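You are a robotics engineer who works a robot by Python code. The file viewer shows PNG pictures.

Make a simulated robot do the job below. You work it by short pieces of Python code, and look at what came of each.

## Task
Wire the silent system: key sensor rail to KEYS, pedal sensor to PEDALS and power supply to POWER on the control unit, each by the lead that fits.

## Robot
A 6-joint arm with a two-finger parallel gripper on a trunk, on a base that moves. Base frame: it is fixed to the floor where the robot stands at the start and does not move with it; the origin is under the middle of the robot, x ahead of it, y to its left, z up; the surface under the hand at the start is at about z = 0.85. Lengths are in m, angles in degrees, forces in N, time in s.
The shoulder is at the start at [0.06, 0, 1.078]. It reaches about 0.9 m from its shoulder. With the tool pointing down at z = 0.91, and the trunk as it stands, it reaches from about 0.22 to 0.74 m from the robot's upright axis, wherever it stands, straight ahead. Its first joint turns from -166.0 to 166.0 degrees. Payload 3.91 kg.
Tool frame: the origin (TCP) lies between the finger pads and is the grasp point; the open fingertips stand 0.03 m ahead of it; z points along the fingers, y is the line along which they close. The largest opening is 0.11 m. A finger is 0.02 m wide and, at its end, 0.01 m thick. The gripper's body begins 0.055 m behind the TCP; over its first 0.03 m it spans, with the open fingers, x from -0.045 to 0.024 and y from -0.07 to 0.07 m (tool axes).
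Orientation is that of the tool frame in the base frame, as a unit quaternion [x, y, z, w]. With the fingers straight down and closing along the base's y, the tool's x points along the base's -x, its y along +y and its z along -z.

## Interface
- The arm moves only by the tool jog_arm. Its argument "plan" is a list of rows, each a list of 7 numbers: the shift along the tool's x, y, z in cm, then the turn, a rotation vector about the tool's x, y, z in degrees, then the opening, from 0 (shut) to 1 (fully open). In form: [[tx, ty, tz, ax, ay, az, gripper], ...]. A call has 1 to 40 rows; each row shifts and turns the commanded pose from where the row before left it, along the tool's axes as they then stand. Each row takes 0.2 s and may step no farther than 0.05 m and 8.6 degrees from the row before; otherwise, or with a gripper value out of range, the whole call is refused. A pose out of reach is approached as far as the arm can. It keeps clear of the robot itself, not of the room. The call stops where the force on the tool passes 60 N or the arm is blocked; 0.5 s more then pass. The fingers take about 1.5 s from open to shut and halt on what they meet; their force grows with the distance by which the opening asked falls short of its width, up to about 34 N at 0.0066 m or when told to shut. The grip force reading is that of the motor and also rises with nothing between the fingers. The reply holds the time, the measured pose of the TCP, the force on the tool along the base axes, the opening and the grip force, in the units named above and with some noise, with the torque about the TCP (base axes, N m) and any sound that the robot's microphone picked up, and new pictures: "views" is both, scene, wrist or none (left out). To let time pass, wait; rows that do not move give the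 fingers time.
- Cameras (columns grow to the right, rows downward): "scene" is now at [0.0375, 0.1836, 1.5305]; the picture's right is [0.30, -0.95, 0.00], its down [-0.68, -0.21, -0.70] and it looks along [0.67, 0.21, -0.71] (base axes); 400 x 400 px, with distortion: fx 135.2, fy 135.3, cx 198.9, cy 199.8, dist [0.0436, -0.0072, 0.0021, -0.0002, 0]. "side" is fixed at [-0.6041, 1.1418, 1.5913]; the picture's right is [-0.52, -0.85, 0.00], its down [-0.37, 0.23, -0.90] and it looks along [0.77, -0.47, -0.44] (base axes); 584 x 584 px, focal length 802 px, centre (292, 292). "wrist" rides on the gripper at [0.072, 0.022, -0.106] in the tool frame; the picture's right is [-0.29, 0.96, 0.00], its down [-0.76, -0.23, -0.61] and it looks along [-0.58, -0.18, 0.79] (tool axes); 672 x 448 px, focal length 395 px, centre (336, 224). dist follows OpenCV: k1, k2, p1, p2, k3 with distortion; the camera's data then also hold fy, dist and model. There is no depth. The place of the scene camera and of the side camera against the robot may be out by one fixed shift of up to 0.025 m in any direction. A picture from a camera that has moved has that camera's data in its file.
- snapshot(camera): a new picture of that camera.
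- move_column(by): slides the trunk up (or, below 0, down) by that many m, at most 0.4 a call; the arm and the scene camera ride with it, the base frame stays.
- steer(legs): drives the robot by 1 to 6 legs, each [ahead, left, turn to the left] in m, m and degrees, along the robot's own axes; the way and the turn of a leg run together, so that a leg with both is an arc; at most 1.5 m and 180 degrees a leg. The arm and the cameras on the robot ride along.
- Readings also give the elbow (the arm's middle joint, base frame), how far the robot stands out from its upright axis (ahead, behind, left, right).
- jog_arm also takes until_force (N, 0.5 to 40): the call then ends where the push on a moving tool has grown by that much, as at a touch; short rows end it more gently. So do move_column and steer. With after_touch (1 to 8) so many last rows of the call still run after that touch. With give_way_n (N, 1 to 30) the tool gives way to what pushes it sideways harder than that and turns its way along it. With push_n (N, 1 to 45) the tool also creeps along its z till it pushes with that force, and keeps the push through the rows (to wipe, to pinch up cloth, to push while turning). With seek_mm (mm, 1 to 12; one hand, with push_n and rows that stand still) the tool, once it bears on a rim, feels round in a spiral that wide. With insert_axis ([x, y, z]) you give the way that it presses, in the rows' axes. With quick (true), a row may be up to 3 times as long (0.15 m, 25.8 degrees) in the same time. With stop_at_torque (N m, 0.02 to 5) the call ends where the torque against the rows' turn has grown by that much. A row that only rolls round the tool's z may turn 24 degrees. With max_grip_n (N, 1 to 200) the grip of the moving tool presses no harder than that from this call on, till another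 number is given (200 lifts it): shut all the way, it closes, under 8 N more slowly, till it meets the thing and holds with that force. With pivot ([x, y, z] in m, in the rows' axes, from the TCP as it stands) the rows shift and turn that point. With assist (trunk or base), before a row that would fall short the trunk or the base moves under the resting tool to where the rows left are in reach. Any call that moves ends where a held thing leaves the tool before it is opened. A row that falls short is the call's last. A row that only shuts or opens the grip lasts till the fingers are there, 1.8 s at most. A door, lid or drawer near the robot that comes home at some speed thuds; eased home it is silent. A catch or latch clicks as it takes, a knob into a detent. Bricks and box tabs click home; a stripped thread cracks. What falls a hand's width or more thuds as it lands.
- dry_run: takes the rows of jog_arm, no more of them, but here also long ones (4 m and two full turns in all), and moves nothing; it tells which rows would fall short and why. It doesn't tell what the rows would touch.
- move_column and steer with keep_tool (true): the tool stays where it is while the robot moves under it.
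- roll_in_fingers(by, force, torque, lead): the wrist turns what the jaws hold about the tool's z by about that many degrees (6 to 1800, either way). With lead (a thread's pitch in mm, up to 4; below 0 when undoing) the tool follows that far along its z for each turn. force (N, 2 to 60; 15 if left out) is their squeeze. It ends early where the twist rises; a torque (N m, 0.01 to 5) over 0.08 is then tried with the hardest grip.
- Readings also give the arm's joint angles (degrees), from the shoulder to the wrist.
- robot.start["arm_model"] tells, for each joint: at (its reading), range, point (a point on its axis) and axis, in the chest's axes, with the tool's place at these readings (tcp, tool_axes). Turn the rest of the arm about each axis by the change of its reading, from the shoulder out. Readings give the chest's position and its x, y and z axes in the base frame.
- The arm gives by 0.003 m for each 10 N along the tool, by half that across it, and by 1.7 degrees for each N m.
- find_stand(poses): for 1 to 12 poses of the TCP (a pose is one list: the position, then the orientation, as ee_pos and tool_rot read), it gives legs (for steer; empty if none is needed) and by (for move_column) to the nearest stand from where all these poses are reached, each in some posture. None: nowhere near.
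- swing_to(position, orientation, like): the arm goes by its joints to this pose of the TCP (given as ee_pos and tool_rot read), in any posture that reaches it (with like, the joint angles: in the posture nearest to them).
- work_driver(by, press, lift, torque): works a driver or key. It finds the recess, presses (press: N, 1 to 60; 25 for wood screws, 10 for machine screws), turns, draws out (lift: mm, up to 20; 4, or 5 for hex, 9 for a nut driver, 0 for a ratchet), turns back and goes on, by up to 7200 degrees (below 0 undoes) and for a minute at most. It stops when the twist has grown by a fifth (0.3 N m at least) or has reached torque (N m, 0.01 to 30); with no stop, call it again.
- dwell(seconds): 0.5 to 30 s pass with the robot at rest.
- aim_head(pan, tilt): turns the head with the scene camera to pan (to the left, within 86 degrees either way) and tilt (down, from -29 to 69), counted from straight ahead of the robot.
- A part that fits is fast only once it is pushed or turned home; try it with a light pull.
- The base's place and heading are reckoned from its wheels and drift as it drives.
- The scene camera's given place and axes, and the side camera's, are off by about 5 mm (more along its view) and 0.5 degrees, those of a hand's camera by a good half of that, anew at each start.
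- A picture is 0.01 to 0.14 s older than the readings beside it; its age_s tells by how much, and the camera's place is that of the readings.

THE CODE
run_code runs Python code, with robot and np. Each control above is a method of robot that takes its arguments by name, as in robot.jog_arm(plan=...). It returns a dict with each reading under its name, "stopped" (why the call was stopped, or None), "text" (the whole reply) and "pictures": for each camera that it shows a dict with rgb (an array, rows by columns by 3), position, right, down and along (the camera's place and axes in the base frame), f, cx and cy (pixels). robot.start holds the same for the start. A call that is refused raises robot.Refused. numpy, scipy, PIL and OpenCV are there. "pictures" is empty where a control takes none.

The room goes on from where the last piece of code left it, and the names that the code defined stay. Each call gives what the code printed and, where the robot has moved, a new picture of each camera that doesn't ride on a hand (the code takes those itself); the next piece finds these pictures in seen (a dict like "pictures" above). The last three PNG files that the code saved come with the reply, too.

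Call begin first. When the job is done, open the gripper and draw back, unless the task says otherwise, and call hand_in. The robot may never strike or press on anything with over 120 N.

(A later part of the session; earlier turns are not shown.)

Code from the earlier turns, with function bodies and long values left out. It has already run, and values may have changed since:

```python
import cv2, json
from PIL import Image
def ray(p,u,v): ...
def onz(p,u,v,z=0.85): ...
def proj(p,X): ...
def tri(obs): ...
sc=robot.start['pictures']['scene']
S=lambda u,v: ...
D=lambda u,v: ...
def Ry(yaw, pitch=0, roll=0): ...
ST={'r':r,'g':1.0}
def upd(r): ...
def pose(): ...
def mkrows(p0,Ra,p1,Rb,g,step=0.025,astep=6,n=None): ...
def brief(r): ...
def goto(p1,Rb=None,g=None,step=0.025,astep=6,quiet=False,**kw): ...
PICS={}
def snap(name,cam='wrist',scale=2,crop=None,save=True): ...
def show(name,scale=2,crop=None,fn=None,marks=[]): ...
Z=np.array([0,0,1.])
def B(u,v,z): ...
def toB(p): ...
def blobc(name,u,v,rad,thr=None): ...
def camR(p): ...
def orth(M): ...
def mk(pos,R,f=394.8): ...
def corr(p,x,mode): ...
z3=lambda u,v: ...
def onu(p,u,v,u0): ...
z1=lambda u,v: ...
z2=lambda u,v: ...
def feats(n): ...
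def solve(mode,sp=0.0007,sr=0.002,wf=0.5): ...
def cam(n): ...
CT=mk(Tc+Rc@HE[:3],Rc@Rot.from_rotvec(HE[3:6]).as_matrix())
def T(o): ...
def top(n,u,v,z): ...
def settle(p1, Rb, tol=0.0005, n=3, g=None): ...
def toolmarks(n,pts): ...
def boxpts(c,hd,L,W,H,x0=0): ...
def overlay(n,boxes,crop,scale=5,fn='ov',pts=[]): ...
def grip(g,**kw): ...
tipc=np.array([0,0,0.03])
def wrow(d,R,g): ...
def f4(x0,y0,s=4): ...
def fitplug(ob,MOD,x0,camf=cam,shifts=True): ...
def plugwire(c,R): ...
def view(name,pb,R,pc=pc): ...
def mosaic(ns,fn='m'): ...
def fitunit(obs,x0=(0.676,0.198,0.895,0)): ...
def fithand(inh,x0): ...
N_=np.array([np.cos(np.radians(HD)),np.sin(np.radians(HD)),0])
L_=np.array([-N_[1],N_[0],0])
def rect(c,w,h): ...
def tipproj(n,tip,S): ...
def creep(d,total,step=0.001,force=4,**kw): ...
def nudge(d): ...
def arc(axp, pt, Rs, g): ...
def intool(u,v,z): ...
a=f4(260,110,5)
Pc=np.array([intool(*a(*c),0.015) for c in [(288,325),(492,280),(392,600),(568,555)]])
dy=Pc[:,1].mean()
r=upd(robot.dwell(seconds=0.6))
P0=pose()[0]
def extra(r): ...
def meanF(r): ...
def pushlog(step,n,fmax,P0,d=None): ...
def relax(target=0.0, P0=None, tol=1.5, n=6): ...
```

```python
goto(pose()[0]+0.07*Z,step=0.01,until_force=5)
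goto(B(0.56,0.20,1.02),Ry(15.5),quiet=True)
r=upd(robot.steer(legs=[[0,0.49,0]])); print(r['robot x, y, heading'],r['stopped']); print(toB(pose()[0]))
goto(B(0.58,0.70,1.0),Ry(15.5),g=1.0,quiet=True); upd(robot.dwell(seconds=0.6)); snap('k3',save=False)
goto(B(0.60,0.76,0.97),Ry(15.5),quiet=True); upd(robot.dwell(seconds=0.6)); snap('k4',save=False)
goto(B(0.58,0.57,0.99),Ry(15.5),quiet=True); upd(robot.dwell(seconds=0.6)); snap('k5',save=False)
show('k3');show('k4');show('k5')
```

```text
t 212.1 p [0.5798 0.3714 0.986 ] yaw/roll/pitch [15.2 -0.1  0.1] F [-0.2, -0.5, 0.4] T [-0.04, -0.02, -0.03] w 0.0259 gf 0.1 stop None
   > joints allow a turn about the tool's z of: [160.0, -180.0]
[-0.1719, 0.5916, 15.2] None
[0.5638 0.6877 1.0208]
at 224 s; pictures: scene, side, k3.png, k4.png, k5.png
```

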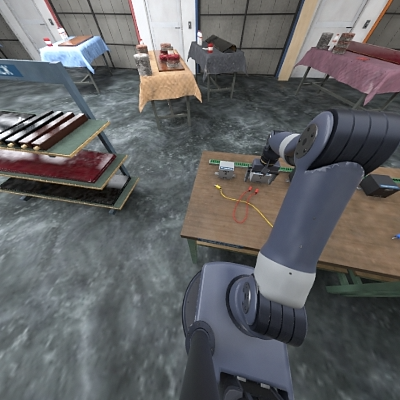

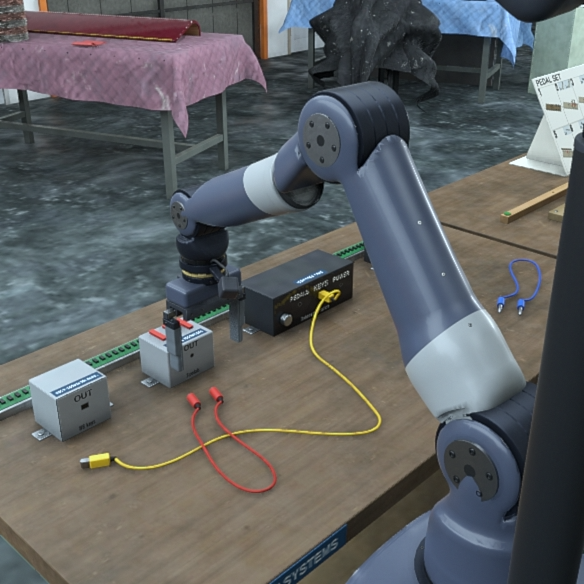

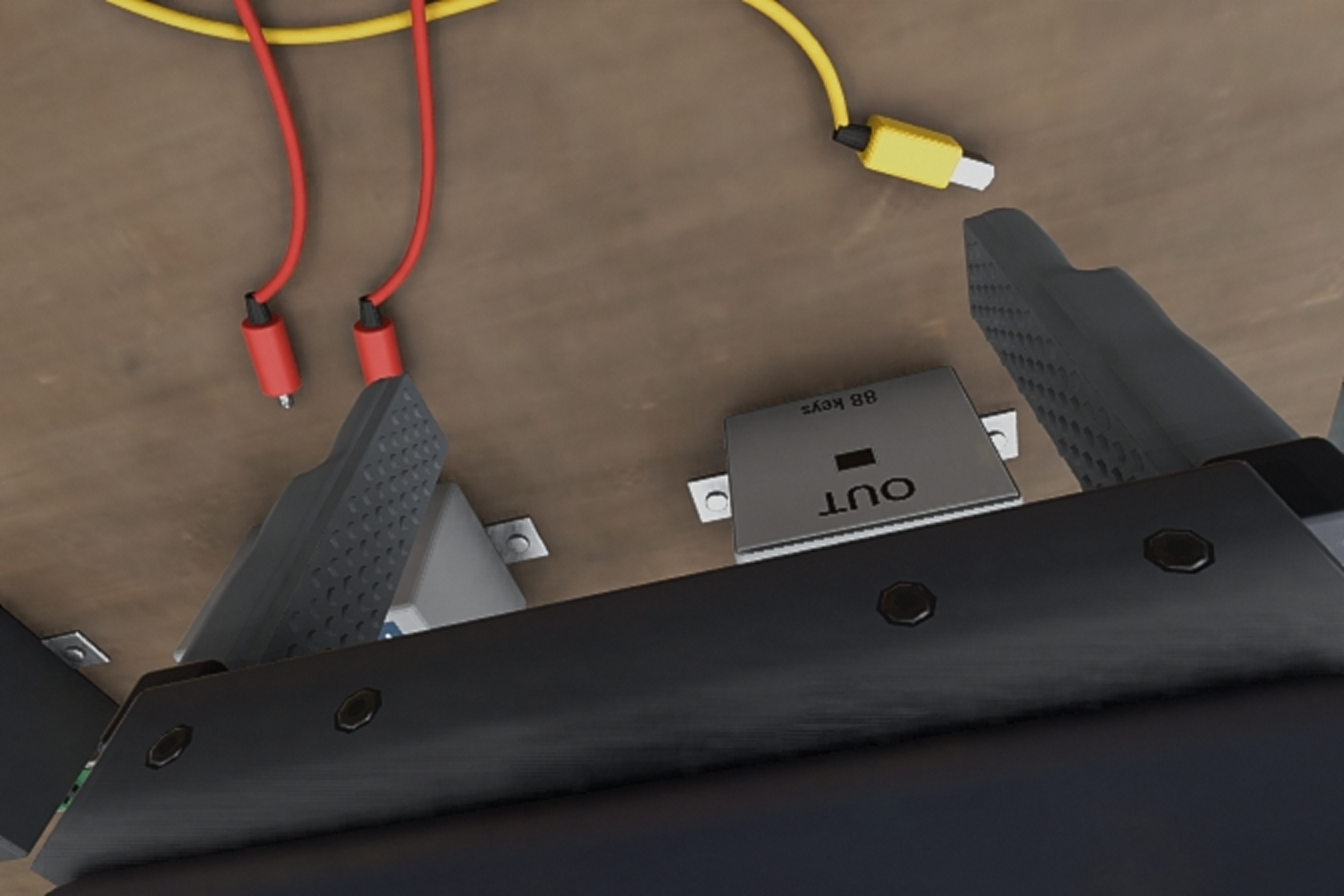

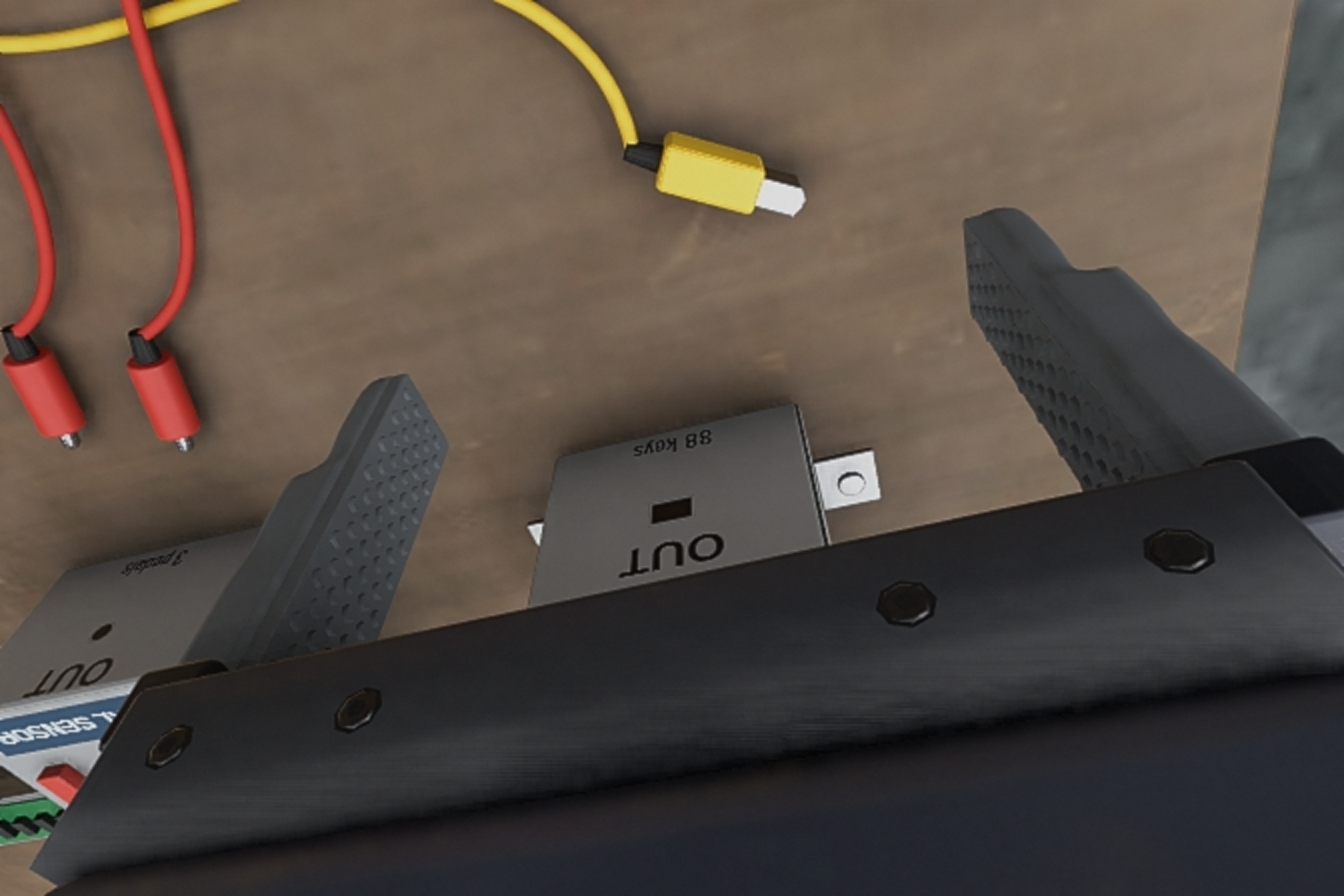

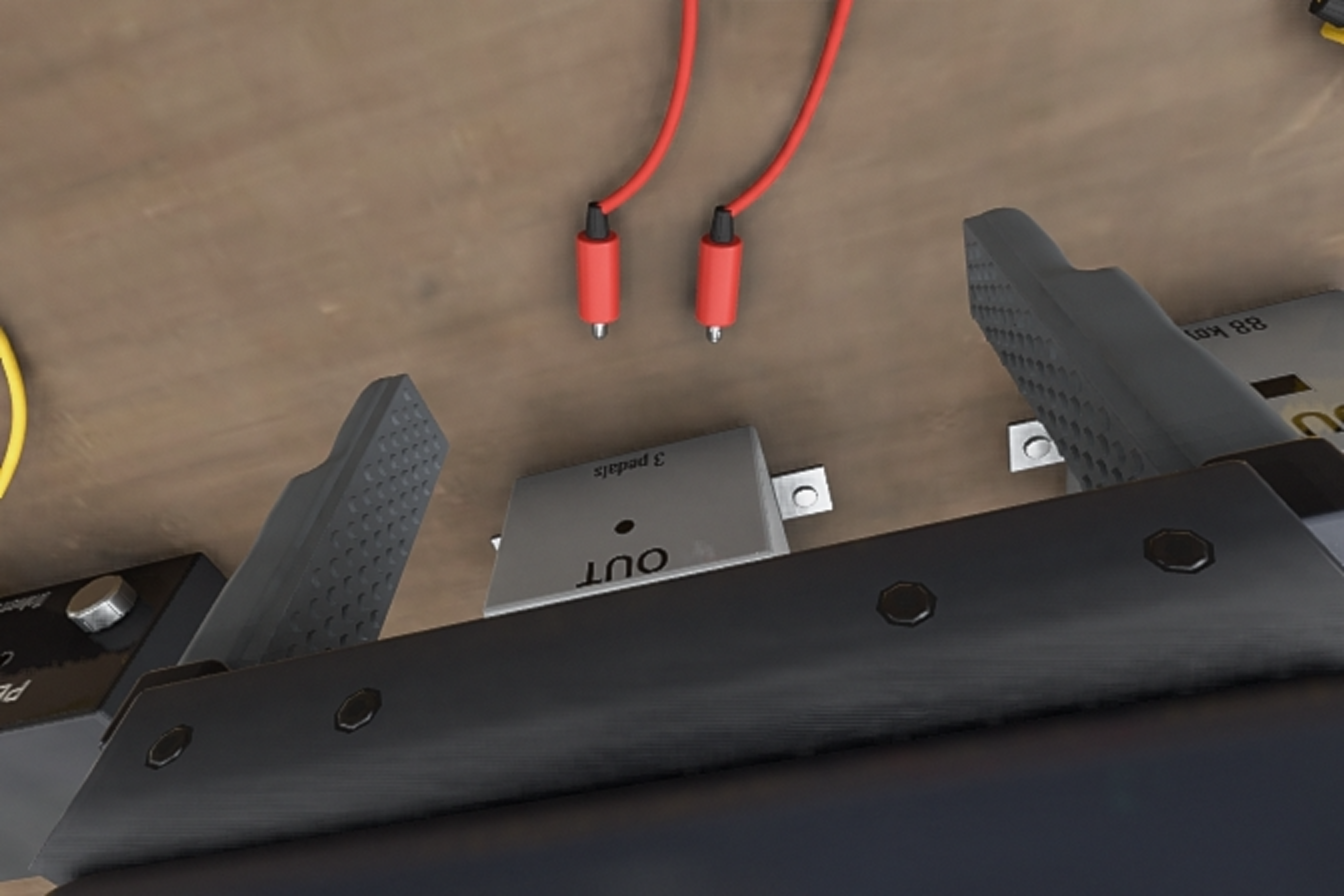

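```python
KB,e=T([('k3',855/2,459/2),('k4',671.5/2,510.5/2),('k5',1281/2,387/2)]);print('keybox',KB,e)
PB,e=T([('k4',101/2,632/2),('k5',624.5/2,527/2)]);print('pedbox',PB,e)
for n,c in [('k3',(855/2,459/2)),('k4',(671.5/2,510.5/2)),('k4',(101/2,632/2)),('k5',(624.5/2,527/2))]: print(top(n,*c,0.895))
for n,cs in [('k4',[(668,147),(766,172),(752,214),(656,190)]),('k3',[(872,125),(963,150),(946,188),(859,165)])]:
    P=np.array([top(n,c[0]/2,c[1]/2,0.864) for c in cs]); dd=(P[1]+P[2]-P[0]-P[3])/2
    print(n,P.mean(0),np.degrees(np.arctan2(dd[1],dd[0])),np.linalg.norm(dd),np.linalg.norm(P[1]-P[2]))
print('face', top('k4',557/2,457/2,0.85),top('k4',798/2,403/2,0.85),top('k3',725/2,418/2,0.85),top('k3',951/2,366/2,0.85))
goto(B(0.59,0.75,0.98),Ry(60),g=0.3,quiet=True)
goto(B(0.595,0.765,0.925),Ry(74.7),quiet=True); upd(robot.dwell(seconds=0.6))
snap('h3',scale=6,crop=(270,70,420,220))
```

```text
keybox [0.6847 0.7312 0.8909] [0.0012, 0.0006, 0.0006]
pedbox [0.6816 0.5203 0.8907] [0.0001, 0.0001]
[0.6823 0.7302 0.895 ]
[0.6808 0.7329 0.895 ]
[0.6782 0.5262 0.895 ]
[0.6777 0.5218 0.895 ]
k4 [0.5981 0.7687 0.864 ] 59.20450348046721 0.0267837774803064 0.011770609192909426
k3 [0.5985 0.7655 0.864 ] 58.99051155274536 0.028748502129330104 0.011677242226032553
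face [0.6829 0.689  0.85  ] [0.6846 0.7768 0.85  ] [0.6847 0.6866 0.85  ] [0.686  0.7739 0.85  ]
at 229 s; pictures: scene, side, h3.png
```

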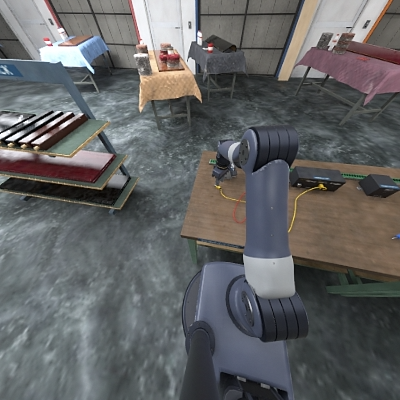

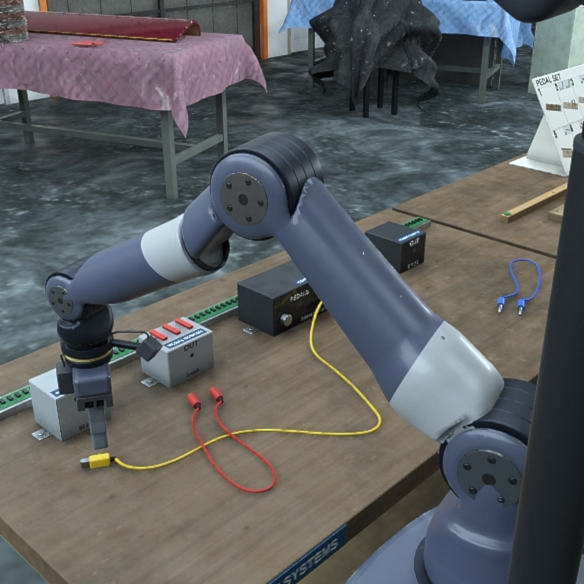

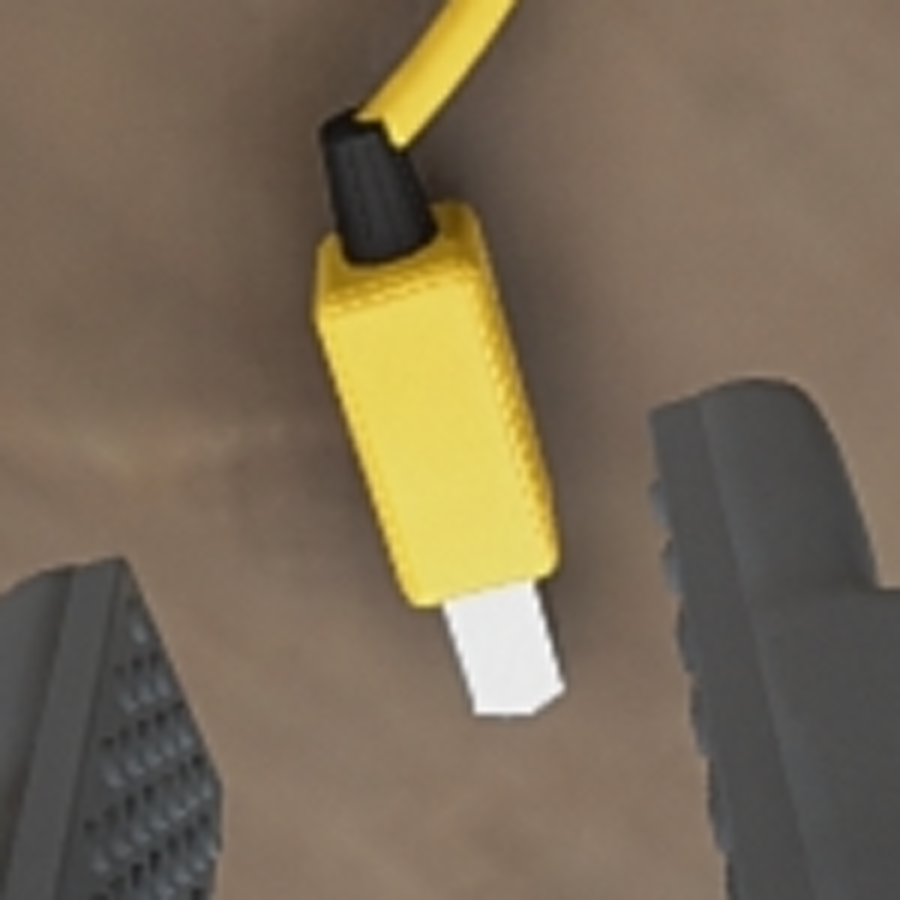

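```python
a=f4(270,70,6)
P=np.array([top('h3',*a(*c),0.8635) for c in [(318,322),(410,607),(558,570),(485,278)]]); dd=(P[1]+P[2]-P[0]-P[3])/2
print(P.mean(0),np.degrees(np.arctan2(dd[1],dd[0])),np.linalg.norm(dd))
Y2c=B(*P.mean(0)); Y2c[2]=0.8497
hd=74.7; ex=np.array([np.cos(np.radians(hd)),np.sin(np.radians(hd)),0]); el=np.array([-ex[1],ex[0],0])
ps=27; Rg=Ry(hd,0,-ps)
def tipcentre(w,lift,gapL):
    # left pad tip edge gapL to the left of the plug's left face, at the least height plus lift
    e=Y2c-0.003*ex+el*(0.00635+gapL)+Z*(0.0105*np.sin(np.radians(ps))+lift)
    return e-Rg[:,1]*w/2
w=0.0205
goto(tipcentre(w,0.02,0.002)-Rg@tipc,Rg,g=w/0.11,step=0.01,quiet=True)
settle(tipcentre(w,0.012,0.002)-Rg@tipc,Rg,tol=0.0008,n=2)
snap('e1',scale=5,crop=(260,90,440,270))
creep(-Z,0.016,step=0.001,force=2.5)
snap('e2',scale=5,crop=(260,90,440,270))
```

```text
[0.5992 0.7697 0.8635] 57.83395377830535 0.025337530978246033
at [0.586  0.7745 0.8968] err mm [-0.6  0.8 -1.1] ang [-0.2  -0.13 -0.29] F [-0.5, 0.5, -0.2] w 0.0202
stopped: stopped in row 12: the force on the tool changed by as much 
t 236.0 p [0.3575 0.9032 0.8865] yaw/roll/pitch [ 74.5 -27.2  -0.2] F [0.1, 0.0, 0.3] T [-0.03, 0.0, -0.01] w 0.0202 gf 0.0 stop None
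   > mean force: [-0.12, 0.26, 0.31]
at 236 s; pictures: scene, side, e1.png, e2.png
```

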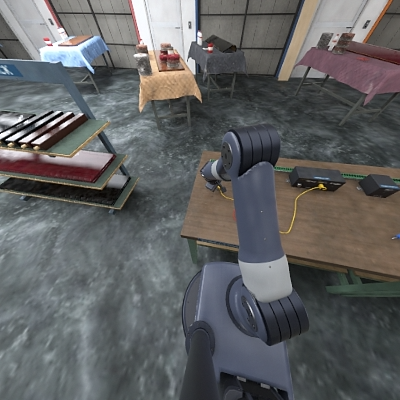

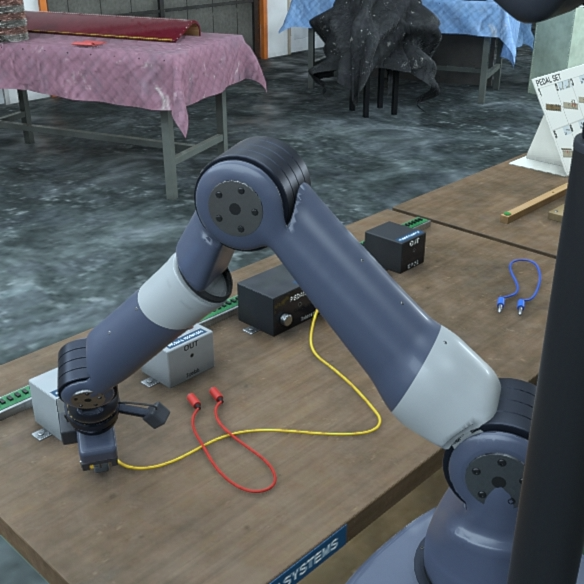

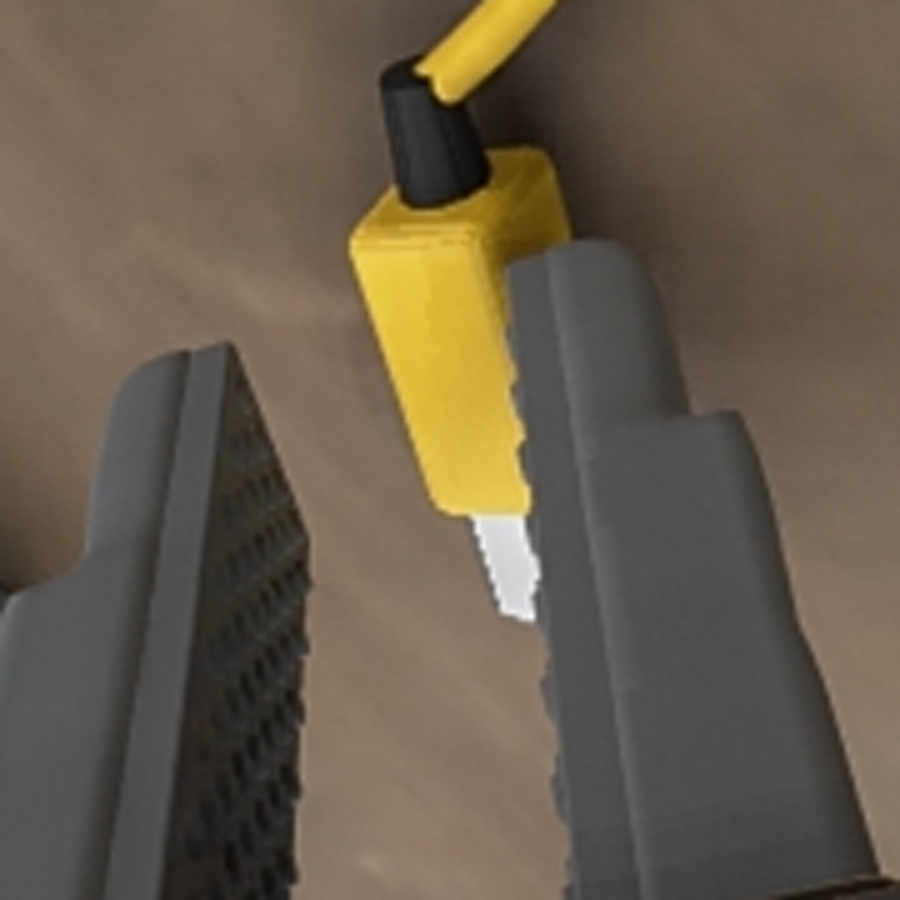

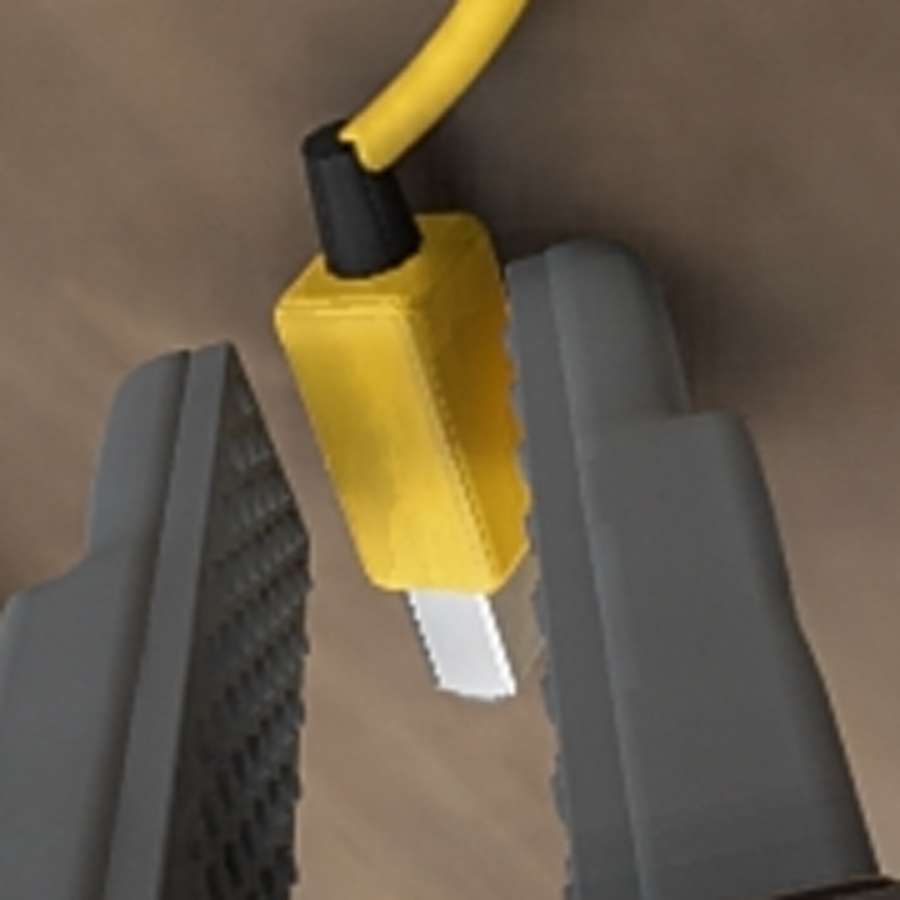

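```python
P,R=pose(); g=0.017/0.11; ST['g']=g
r=upd(robot.jog_arm(plan=[wrow(0*Z,R,g)]+[wrow(-0.0006*Z,R,g)]*3+[wrow(0*Z,R,g)]*3)); brief(r)
grip(0.0,max_grip_n=5)
r=upd(robot.dwell(seconds=0.8));brief(r)
snap('e3',scale=5,crop=(260,90,440,270))
```

```text
t 237.6 p [0.3562 0.9027 0.8852] yaw/roll/pitch [ 74.3 -27.    0. ] F [0.5, -0.1, 2.5] T [-0.01, 0.01, 0.0] w 0.0173 gf 0.0 stop None
   > mean force: [0.3, 0.35, 1.81]
   > joints allow a turn about the tool's z of: [170.0, -160.0]
t 238.6 p [0.3561 0.9026 0.8854] yaw/roll/pitch [ 74.3 -27.    0. ] F [0.1, 0.0, 2.8] T [0.02, -0.03, 0.01] w 0.0153 gf 3.9 stop None
   > mean force: [0.17, 0.33, 2.6]
   > joints allow a turn about the tool's z of: [170.0, -160.0]
t 239.4 p [0.3561 0.9026 0.8854] yaw/roll/pitch [ 74.3 -27.    0. ] F [0.1, -0.4, 4.1] T [0.01, -0.01, 0.0] w 0.0153 gf 4.6 stop None
   > mean force: [-0.18, 0.41, 2.84]
at 239 s; pictures: scene, side, e3.png
```

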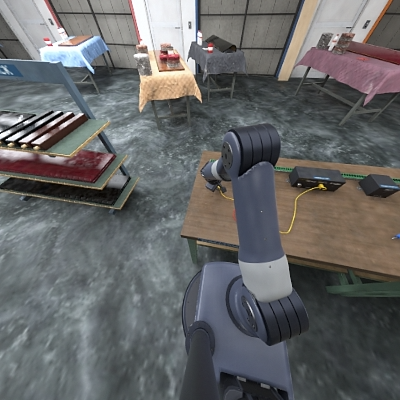

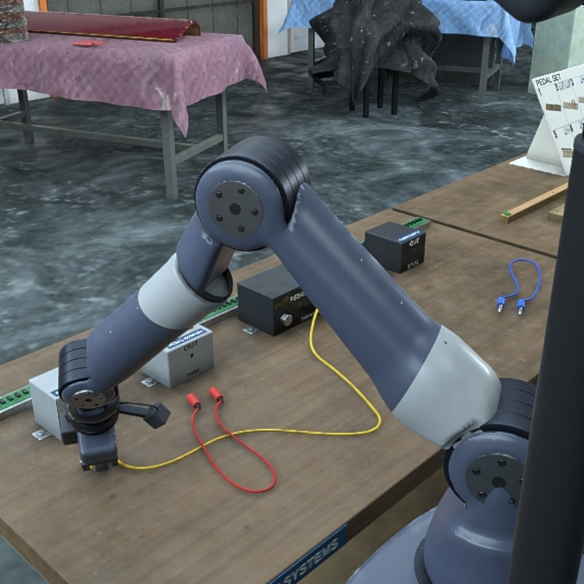

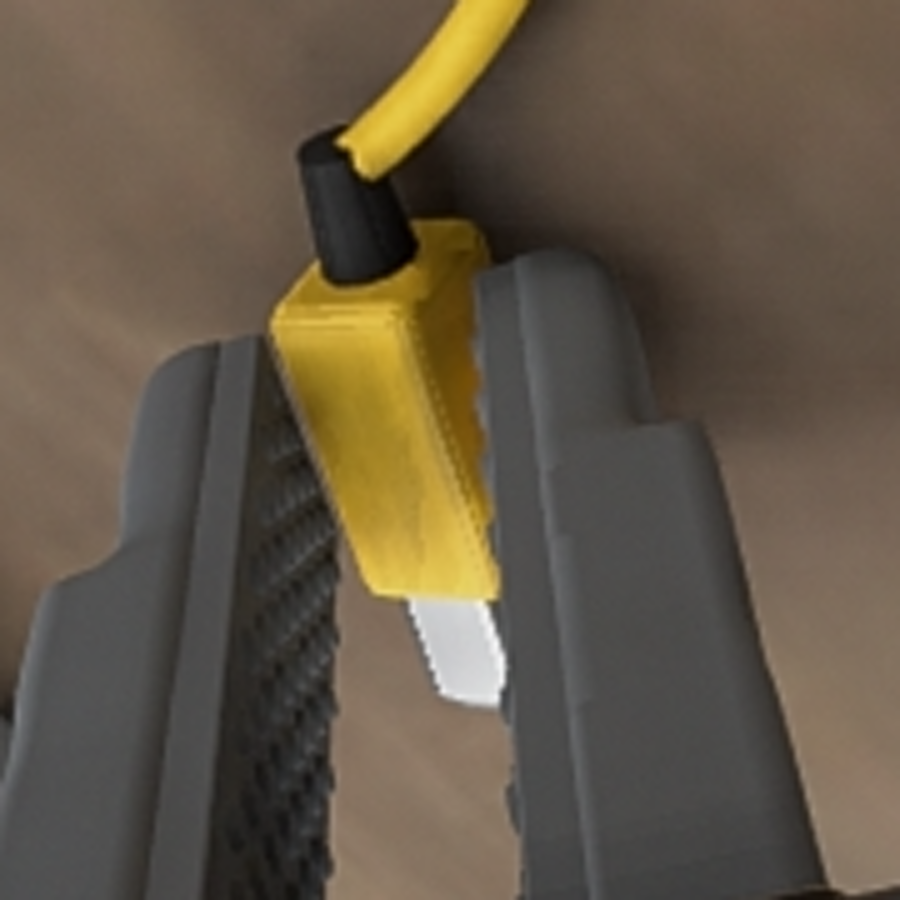

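```python
P,R=pose()
r=upd(robot.jog_arm(plan=[wrow(0.001*Z,R,0)]*5+[wrow(0*Z,R,0)]*4)); brief(r)
snap('e4',scale=5,crop=(260,90,440,270))
if r['grip_width']>0.014:
    grip(0.0,max_grip_n=18)
    r=upd(robot.dwell(seconds=2));brief(r)
    snap('e5',scale=5,crop=(260,90,440,270))
```

```text
t 241.3 p [0.3576 0.902  0.8887] yaw/roll/pitch [ 74.1 -27.2   0.2] F [1.2, 0.0, 0.2] T [-0.02, 0.02, -0.01] w 0.0136 gf 3.6 stop None
   > mean force: [0.07, -0.05, -0.12]
   > joints allow a turn about the tool's z of: [170.0, -160.0]
at 241 s; pictures: scene, side, e4.png
```

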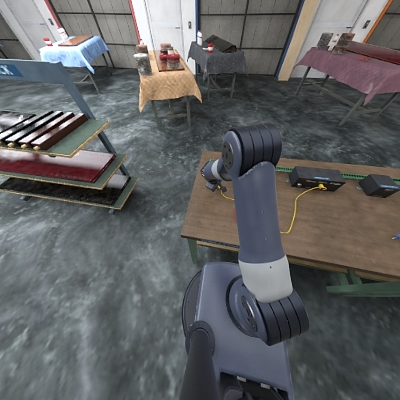

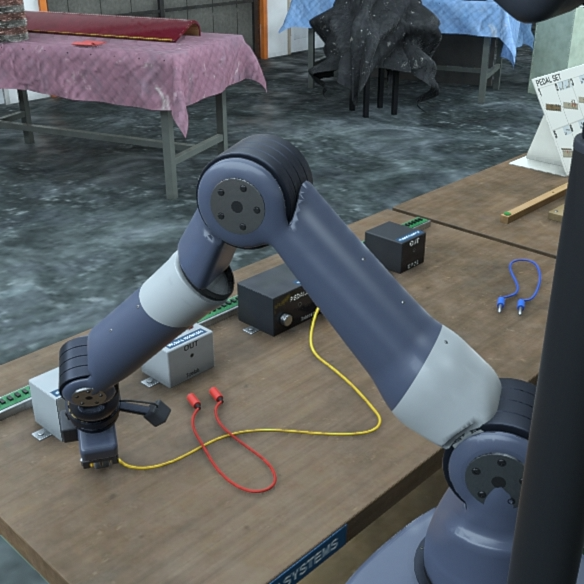

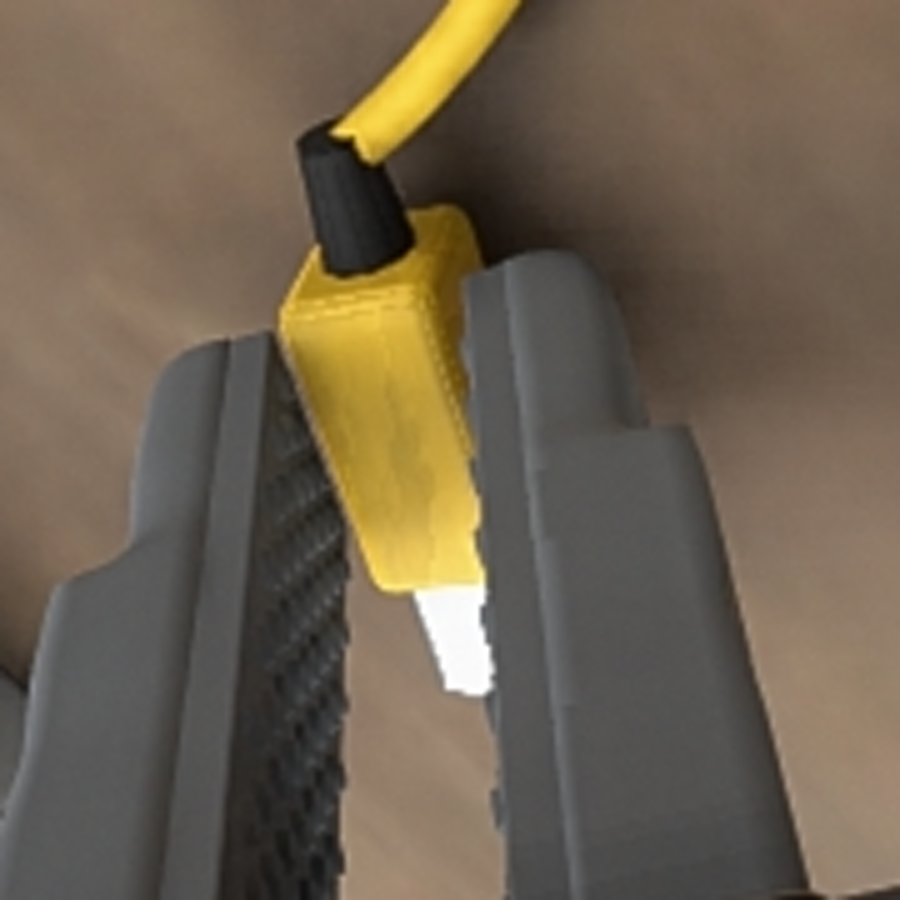

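```python
P,R=pose()
r=upd(robot.jog_arm(plan=[wrow(-0.001*Z,R,0)]*2+[wrow(0*Z,R,0)]*2))
grip(0.022/0.11)
goto(pose()[0]+0.03*Z,step=0.008,quiet=True)
goto(B(0.596,0.766,0.92),Ry(74.7),g=0.3,quiet=True); upd(robot.dwell(seconds=0.6))
snap('h4',scale=6,crop=(270,70,420,220))
# rough lead length from the first scene picture
tr=[(232,282),(224,305),(250,338),(300,348),(380,365),(450,405),(490,450),(500,490),(460,520),(415,495),(385,440),(355,392),(310,367),(240,360),(198,345),(188,320),(193,302)]
Pp=np.array([onz(sc,*S(*c),0.872) for c in tr]); print('length',np.linalg.norm(np.diff(Pp,axis=0),axis=1).sum())
print('bench left edge',top('k4',1298/2,0,0.85),top('k4',1238/2,370/2,0.85))
```

```text
t 243.2 p [0.3583 0.9024 0.8865] yaw/roll/pitch [ 74.3 -27.3   0. ] F [0.3, -0.2, 0.4] T [0.02, 0.0, 0.03] w 0.0219 gf 0.2 stop None
   > mean force: [0.06, 0.01, 0.54]
   > joints allow a turn about the tool's z of: [170.0, -160.0]
length 0.8491293062825452
bench left edge [0.6013 0.9194 0.85  ] [0.7134 0.9188 0.85  ]
at 246 s; pictures: scene, side, h4.png
```

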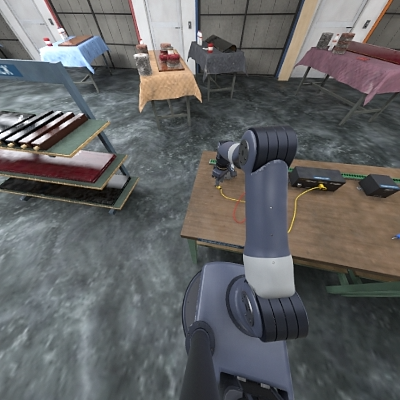

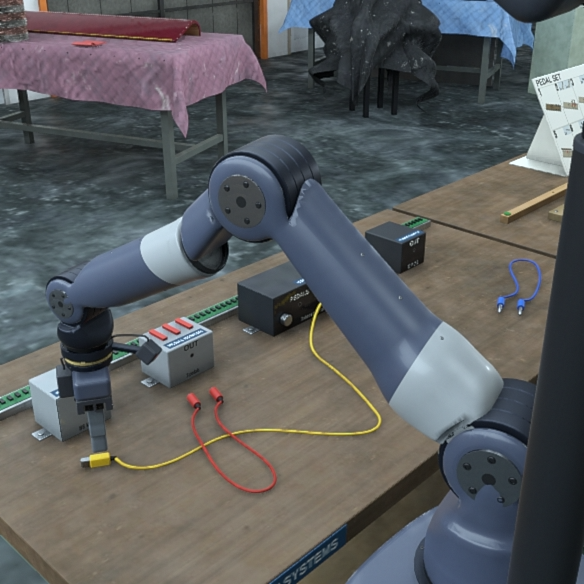

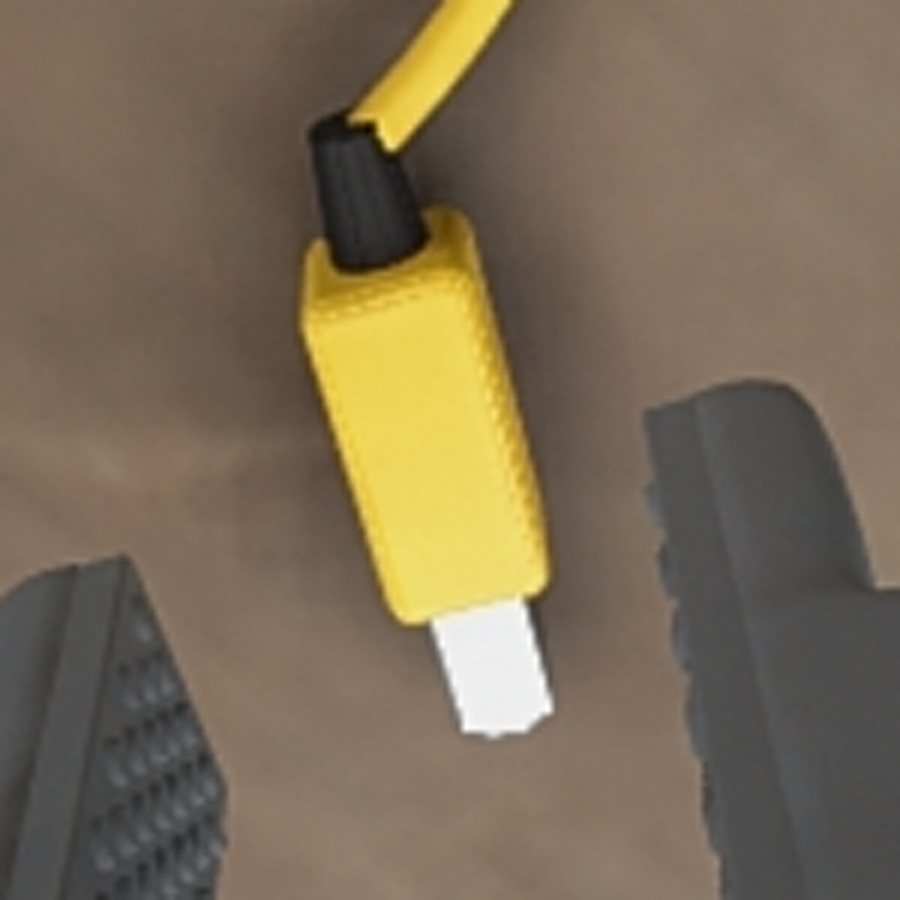

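```python
P=np.array([top('h4',*a(*c),0.8635) for c in [(305,328),(397,625),(550,588),(475,283)]]); dd=(P[1]+P[2]-P[0]-P[3])/2
print(P.mean(0),np.degrees(np.arctan2(dd[1],dd[0])),np.linalg.norm(dd))
c=P.mean(0)
goto(B(c[0],c[1],0.897),Ry(74.2),step=0.01,quiet=True)
goto(B(c[0],c[1],0.887),Ry(74.2),step=0.004,until_force=5,quiet=True)
settle(B(c[0],c[1],0.887),Ry(74.2),tol=0.0008,n=1)
grip(0.0,max_grip_n=15)
goto(pose()[0]+0.035*Z,step=0.01)
p0,Ra=pose()
for yaw in (190,205,215):
    Rr=Ry(yaw,0,38)
    rows=mkrows(p0,Ra,B(0.50,0.79,0.92),Ry(140),0,astep=20,step=0.1)+mkrows(B(0.50,0.79,0.92),Ry(140),B(0.40,0.77,0.91),Ry(yaw),0,astep=20,step=0.1)+mkrows(B(0.40,0.77,0.91),Ry(yaw),B(0.40,0.77,0.86)-Rr@tipc,Rr,0,astep=20,step=0.1)
    print(yaw,robot.dry_run(plan=rows)['text'])
```

```text
[0.6019 0.7685 0.8635] 57.1567900288587 0.025757418396109334
at [0.603  0.7684 0.8868] err mm [ 1.  -0.  -0.2] ang [-0.09 -0.07 -0.05] F [0.1, -0.3, -0.5] w 0.0325
t 251.9 p [0.3762 0.9016 0.887 ] yaw/roll/pitch [74.2 -0.1 -0.1] F [0.3, -0.5, 0.1] T [-0.02, 0.02, 0.02] w 0.0121 gf 13.4 stop None
   > mean force: [-0.06, -0.19, 0.18]
   > joints allow a turn about the tool's z of: [210.0, -120.0]
t 253.1 p [0.3756 0.901  0.9215] yaw/roll/pitch [74.2 -0.2 -0.1] F [-0.6, 0.2, -0.3] T [0.05, -0.01, -0.03] w 0.0121 gf 12.4 stop None
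   > joints allow a turn about the tool's z of: [210.0, -120.0]
190 every row is in reach
205 every row is in reach
215 would fall short: row 8 (row 8: joint 6 at its end (1 is at the shoulder); short by 0.004 m and 3.0 degrees; another posture of the arm reaches the last pose; with assist the robot looks for a place from which the rows are in reach)
at 253 s; pictures: scene, side
```

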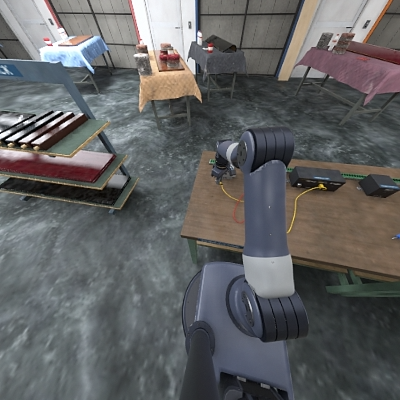

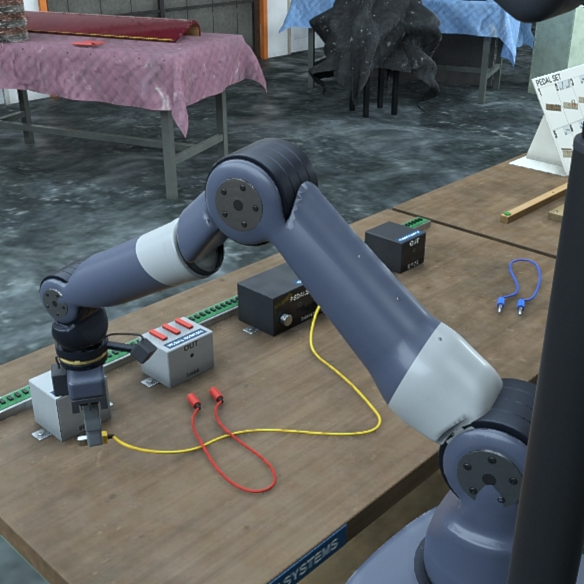

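```python
goto(B(0.52,0.80,0.91),Ry(135),step=0.012,astep=6,quiet=True)
goto(B(0.42,0.775,0.91),Ry(202),step=0.012,astep=6,quiet=True)
Rr=Ry(202,0,38)
goto(B(0.41,0.765,0.872)-Rr@tipc,Rr,step=0.01,astep=5)
upd(robot.dwell(seconds=0.5))
snap('u1'); snap('s8','side',scale=3,crop=(0,330,400,584))
```

```text
t 260.7 p [0.1845 0.8622 0.8966] yaw/roll/pitch [-158.6   38.2   -0.9] F [0.3, 0.1, -0.8] T [0.01, 0.04, 0.02] w 0.0121 gf 12.5 stop None
   > joints allow a turn about the tool's z of: [290.0, -40.0]
at 261 s; pictures: scene, side, u1.png, s8.png
```

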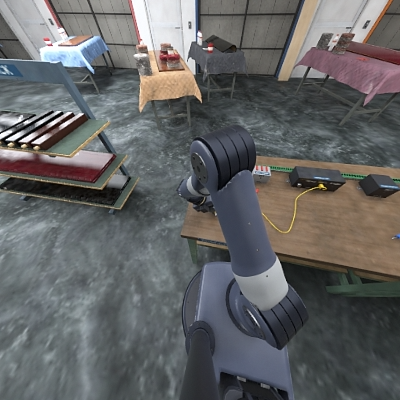

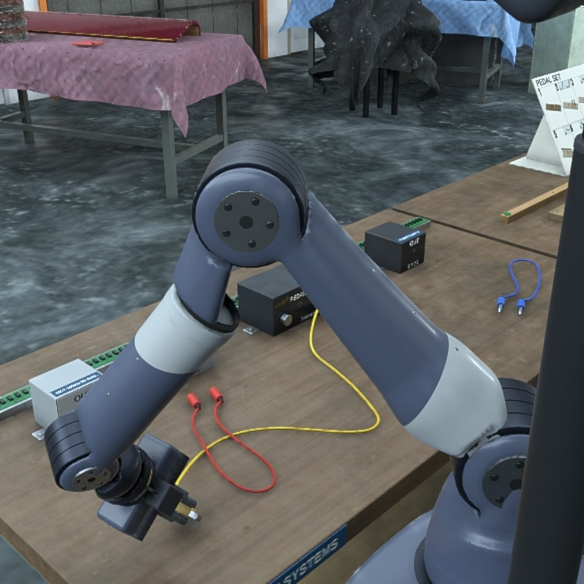

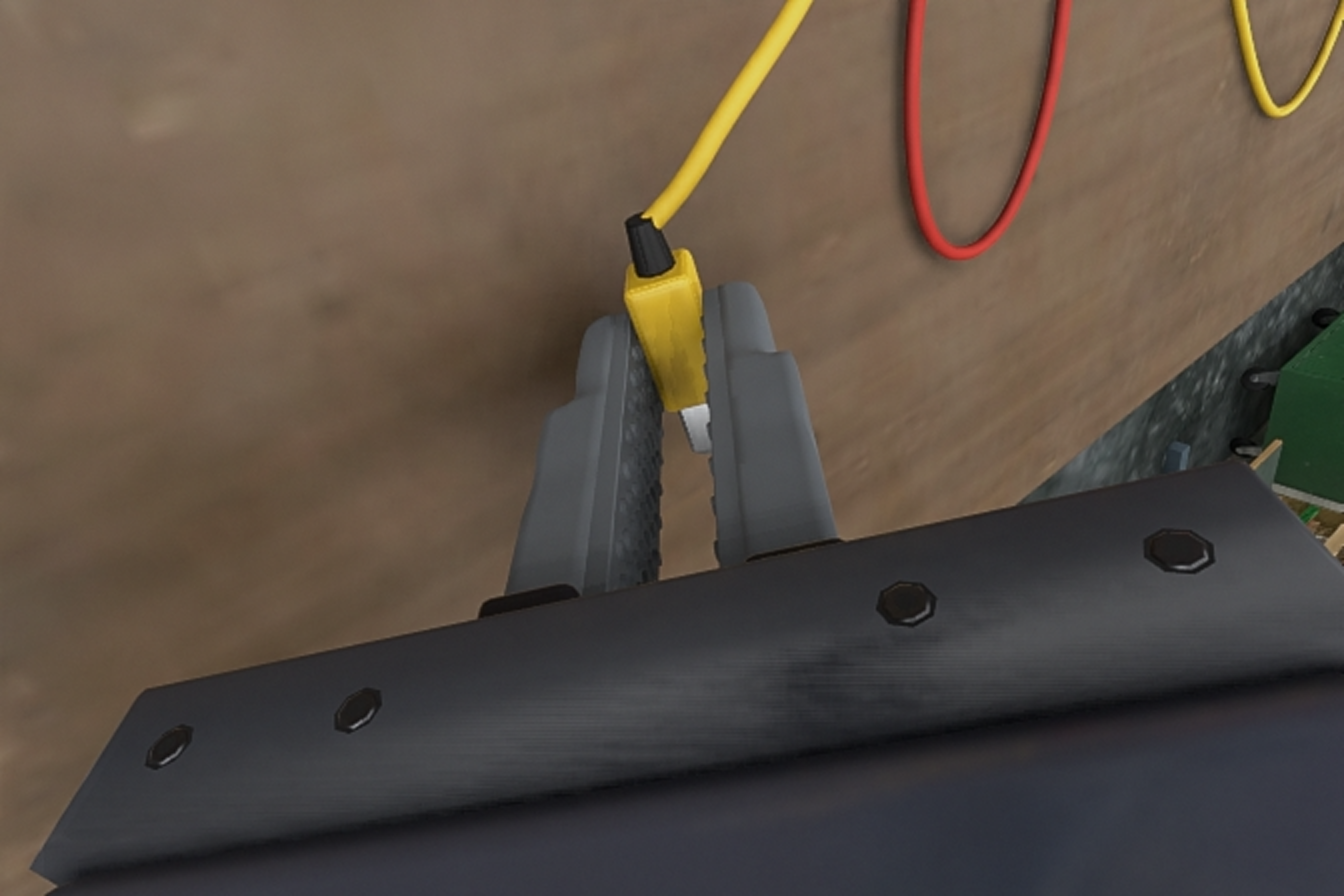

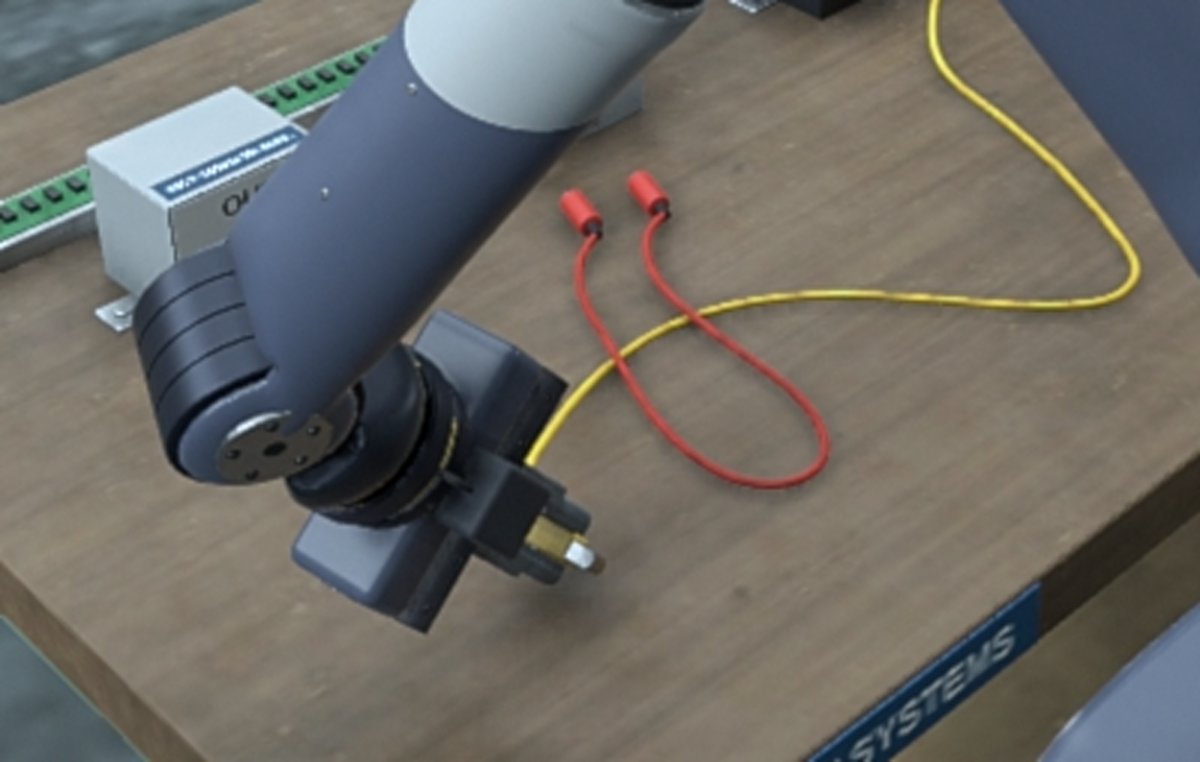

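```python
creep(-Z,0.016,step=0.001,force=2.5)
P,R=pose(); print('tip centre',toB(P+R@tipc))
rt=-R[:,1].copy(); rt[2]=0; rt/=np.linalg.norm(rt)
g=0.0156/0.11; ST['g']=g
rows=[wrow(0.0008*Z+0.001*rt,R,g),wrow(0.001*rt,R,g)]+[wrow(0.002*rt+0.0001*Z,R,g)]*2
r=upd(robot.jog_arm(plan=rows));brief(r)
snap('u2',save=False)
r=upd(robot.jog_arm(plan=[wrow(0.002*rt,R,g)]*4));brief(r)
snap('u3',save=False)
r=upd(robot.jog_arm(plan=[wrow(0.002*rt,R,g)]*3));brief(r)
snap('u4',save=False)
def strip(ns,crop,scale=3,fn='m'):
    x0,y0,x1,y1=crop
    Image.fromarray(np.hstack([cv2.resize(np.ascontiguousarray(PICS[n]['rgb'][y0:y1,x0:x1]),None,fx=scale,fy=scale,interpolation=cv2.INTER_CUBIC) for n in ns])).save(fn+'.png')
strip(['u2','u3','u4'],(270,40,430,260))
```

```text
stopped: stopped in row 15: the force on the tool changed by as much 
t 265.3 p [0.1838 0.8632 0.8839] yaw/roll/pitch [-158.2   38.1   -0.5] F [-0.1, -1.2, 1.7] T [-0.03, 0.03, 0.01] w 0.012 gf 12.5 stop None
   > mean force: [0.22, -0.5, 0.13]
tip centre [0.4101 0.7643 0.8603]
t 266.3 p [0.1812 0.8673 0.8852] yaw/roll/pitch [-158.3   38.5   -0.5] F [0.6, -1.7, 1.4] T [-0.08, -0.03, 0.01] w 0.0151 gf 0.1 stop None
   > joints allow a turn about the tool's z of: [290.0, -50.0]
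t 267.6 p [0.179  0.8747 0.8849] yaw/roll/pitch [-158.3   38.5   -0.5] F [1.2, -2.3, 2.7] T [-0.09, -0.03, 0.01] w 0.0154 gf 0.0 stop None
   > joints allow a turn about the tool's z of: [290.0, -50.0]
t 268.5 p [0.1774 0.8812 0.8844] yaw/roll/pitch [-158.3   38.5   -0.5] F [1.8, -1.7, 2.2] T [-0.15, -0.07, 0.03] w 0.015 gf 0.0 stop None
   > joints allow a turn about the tool's z of: [290.0, -50.0]
at 269 s; pictures: scene, side, m.png
```

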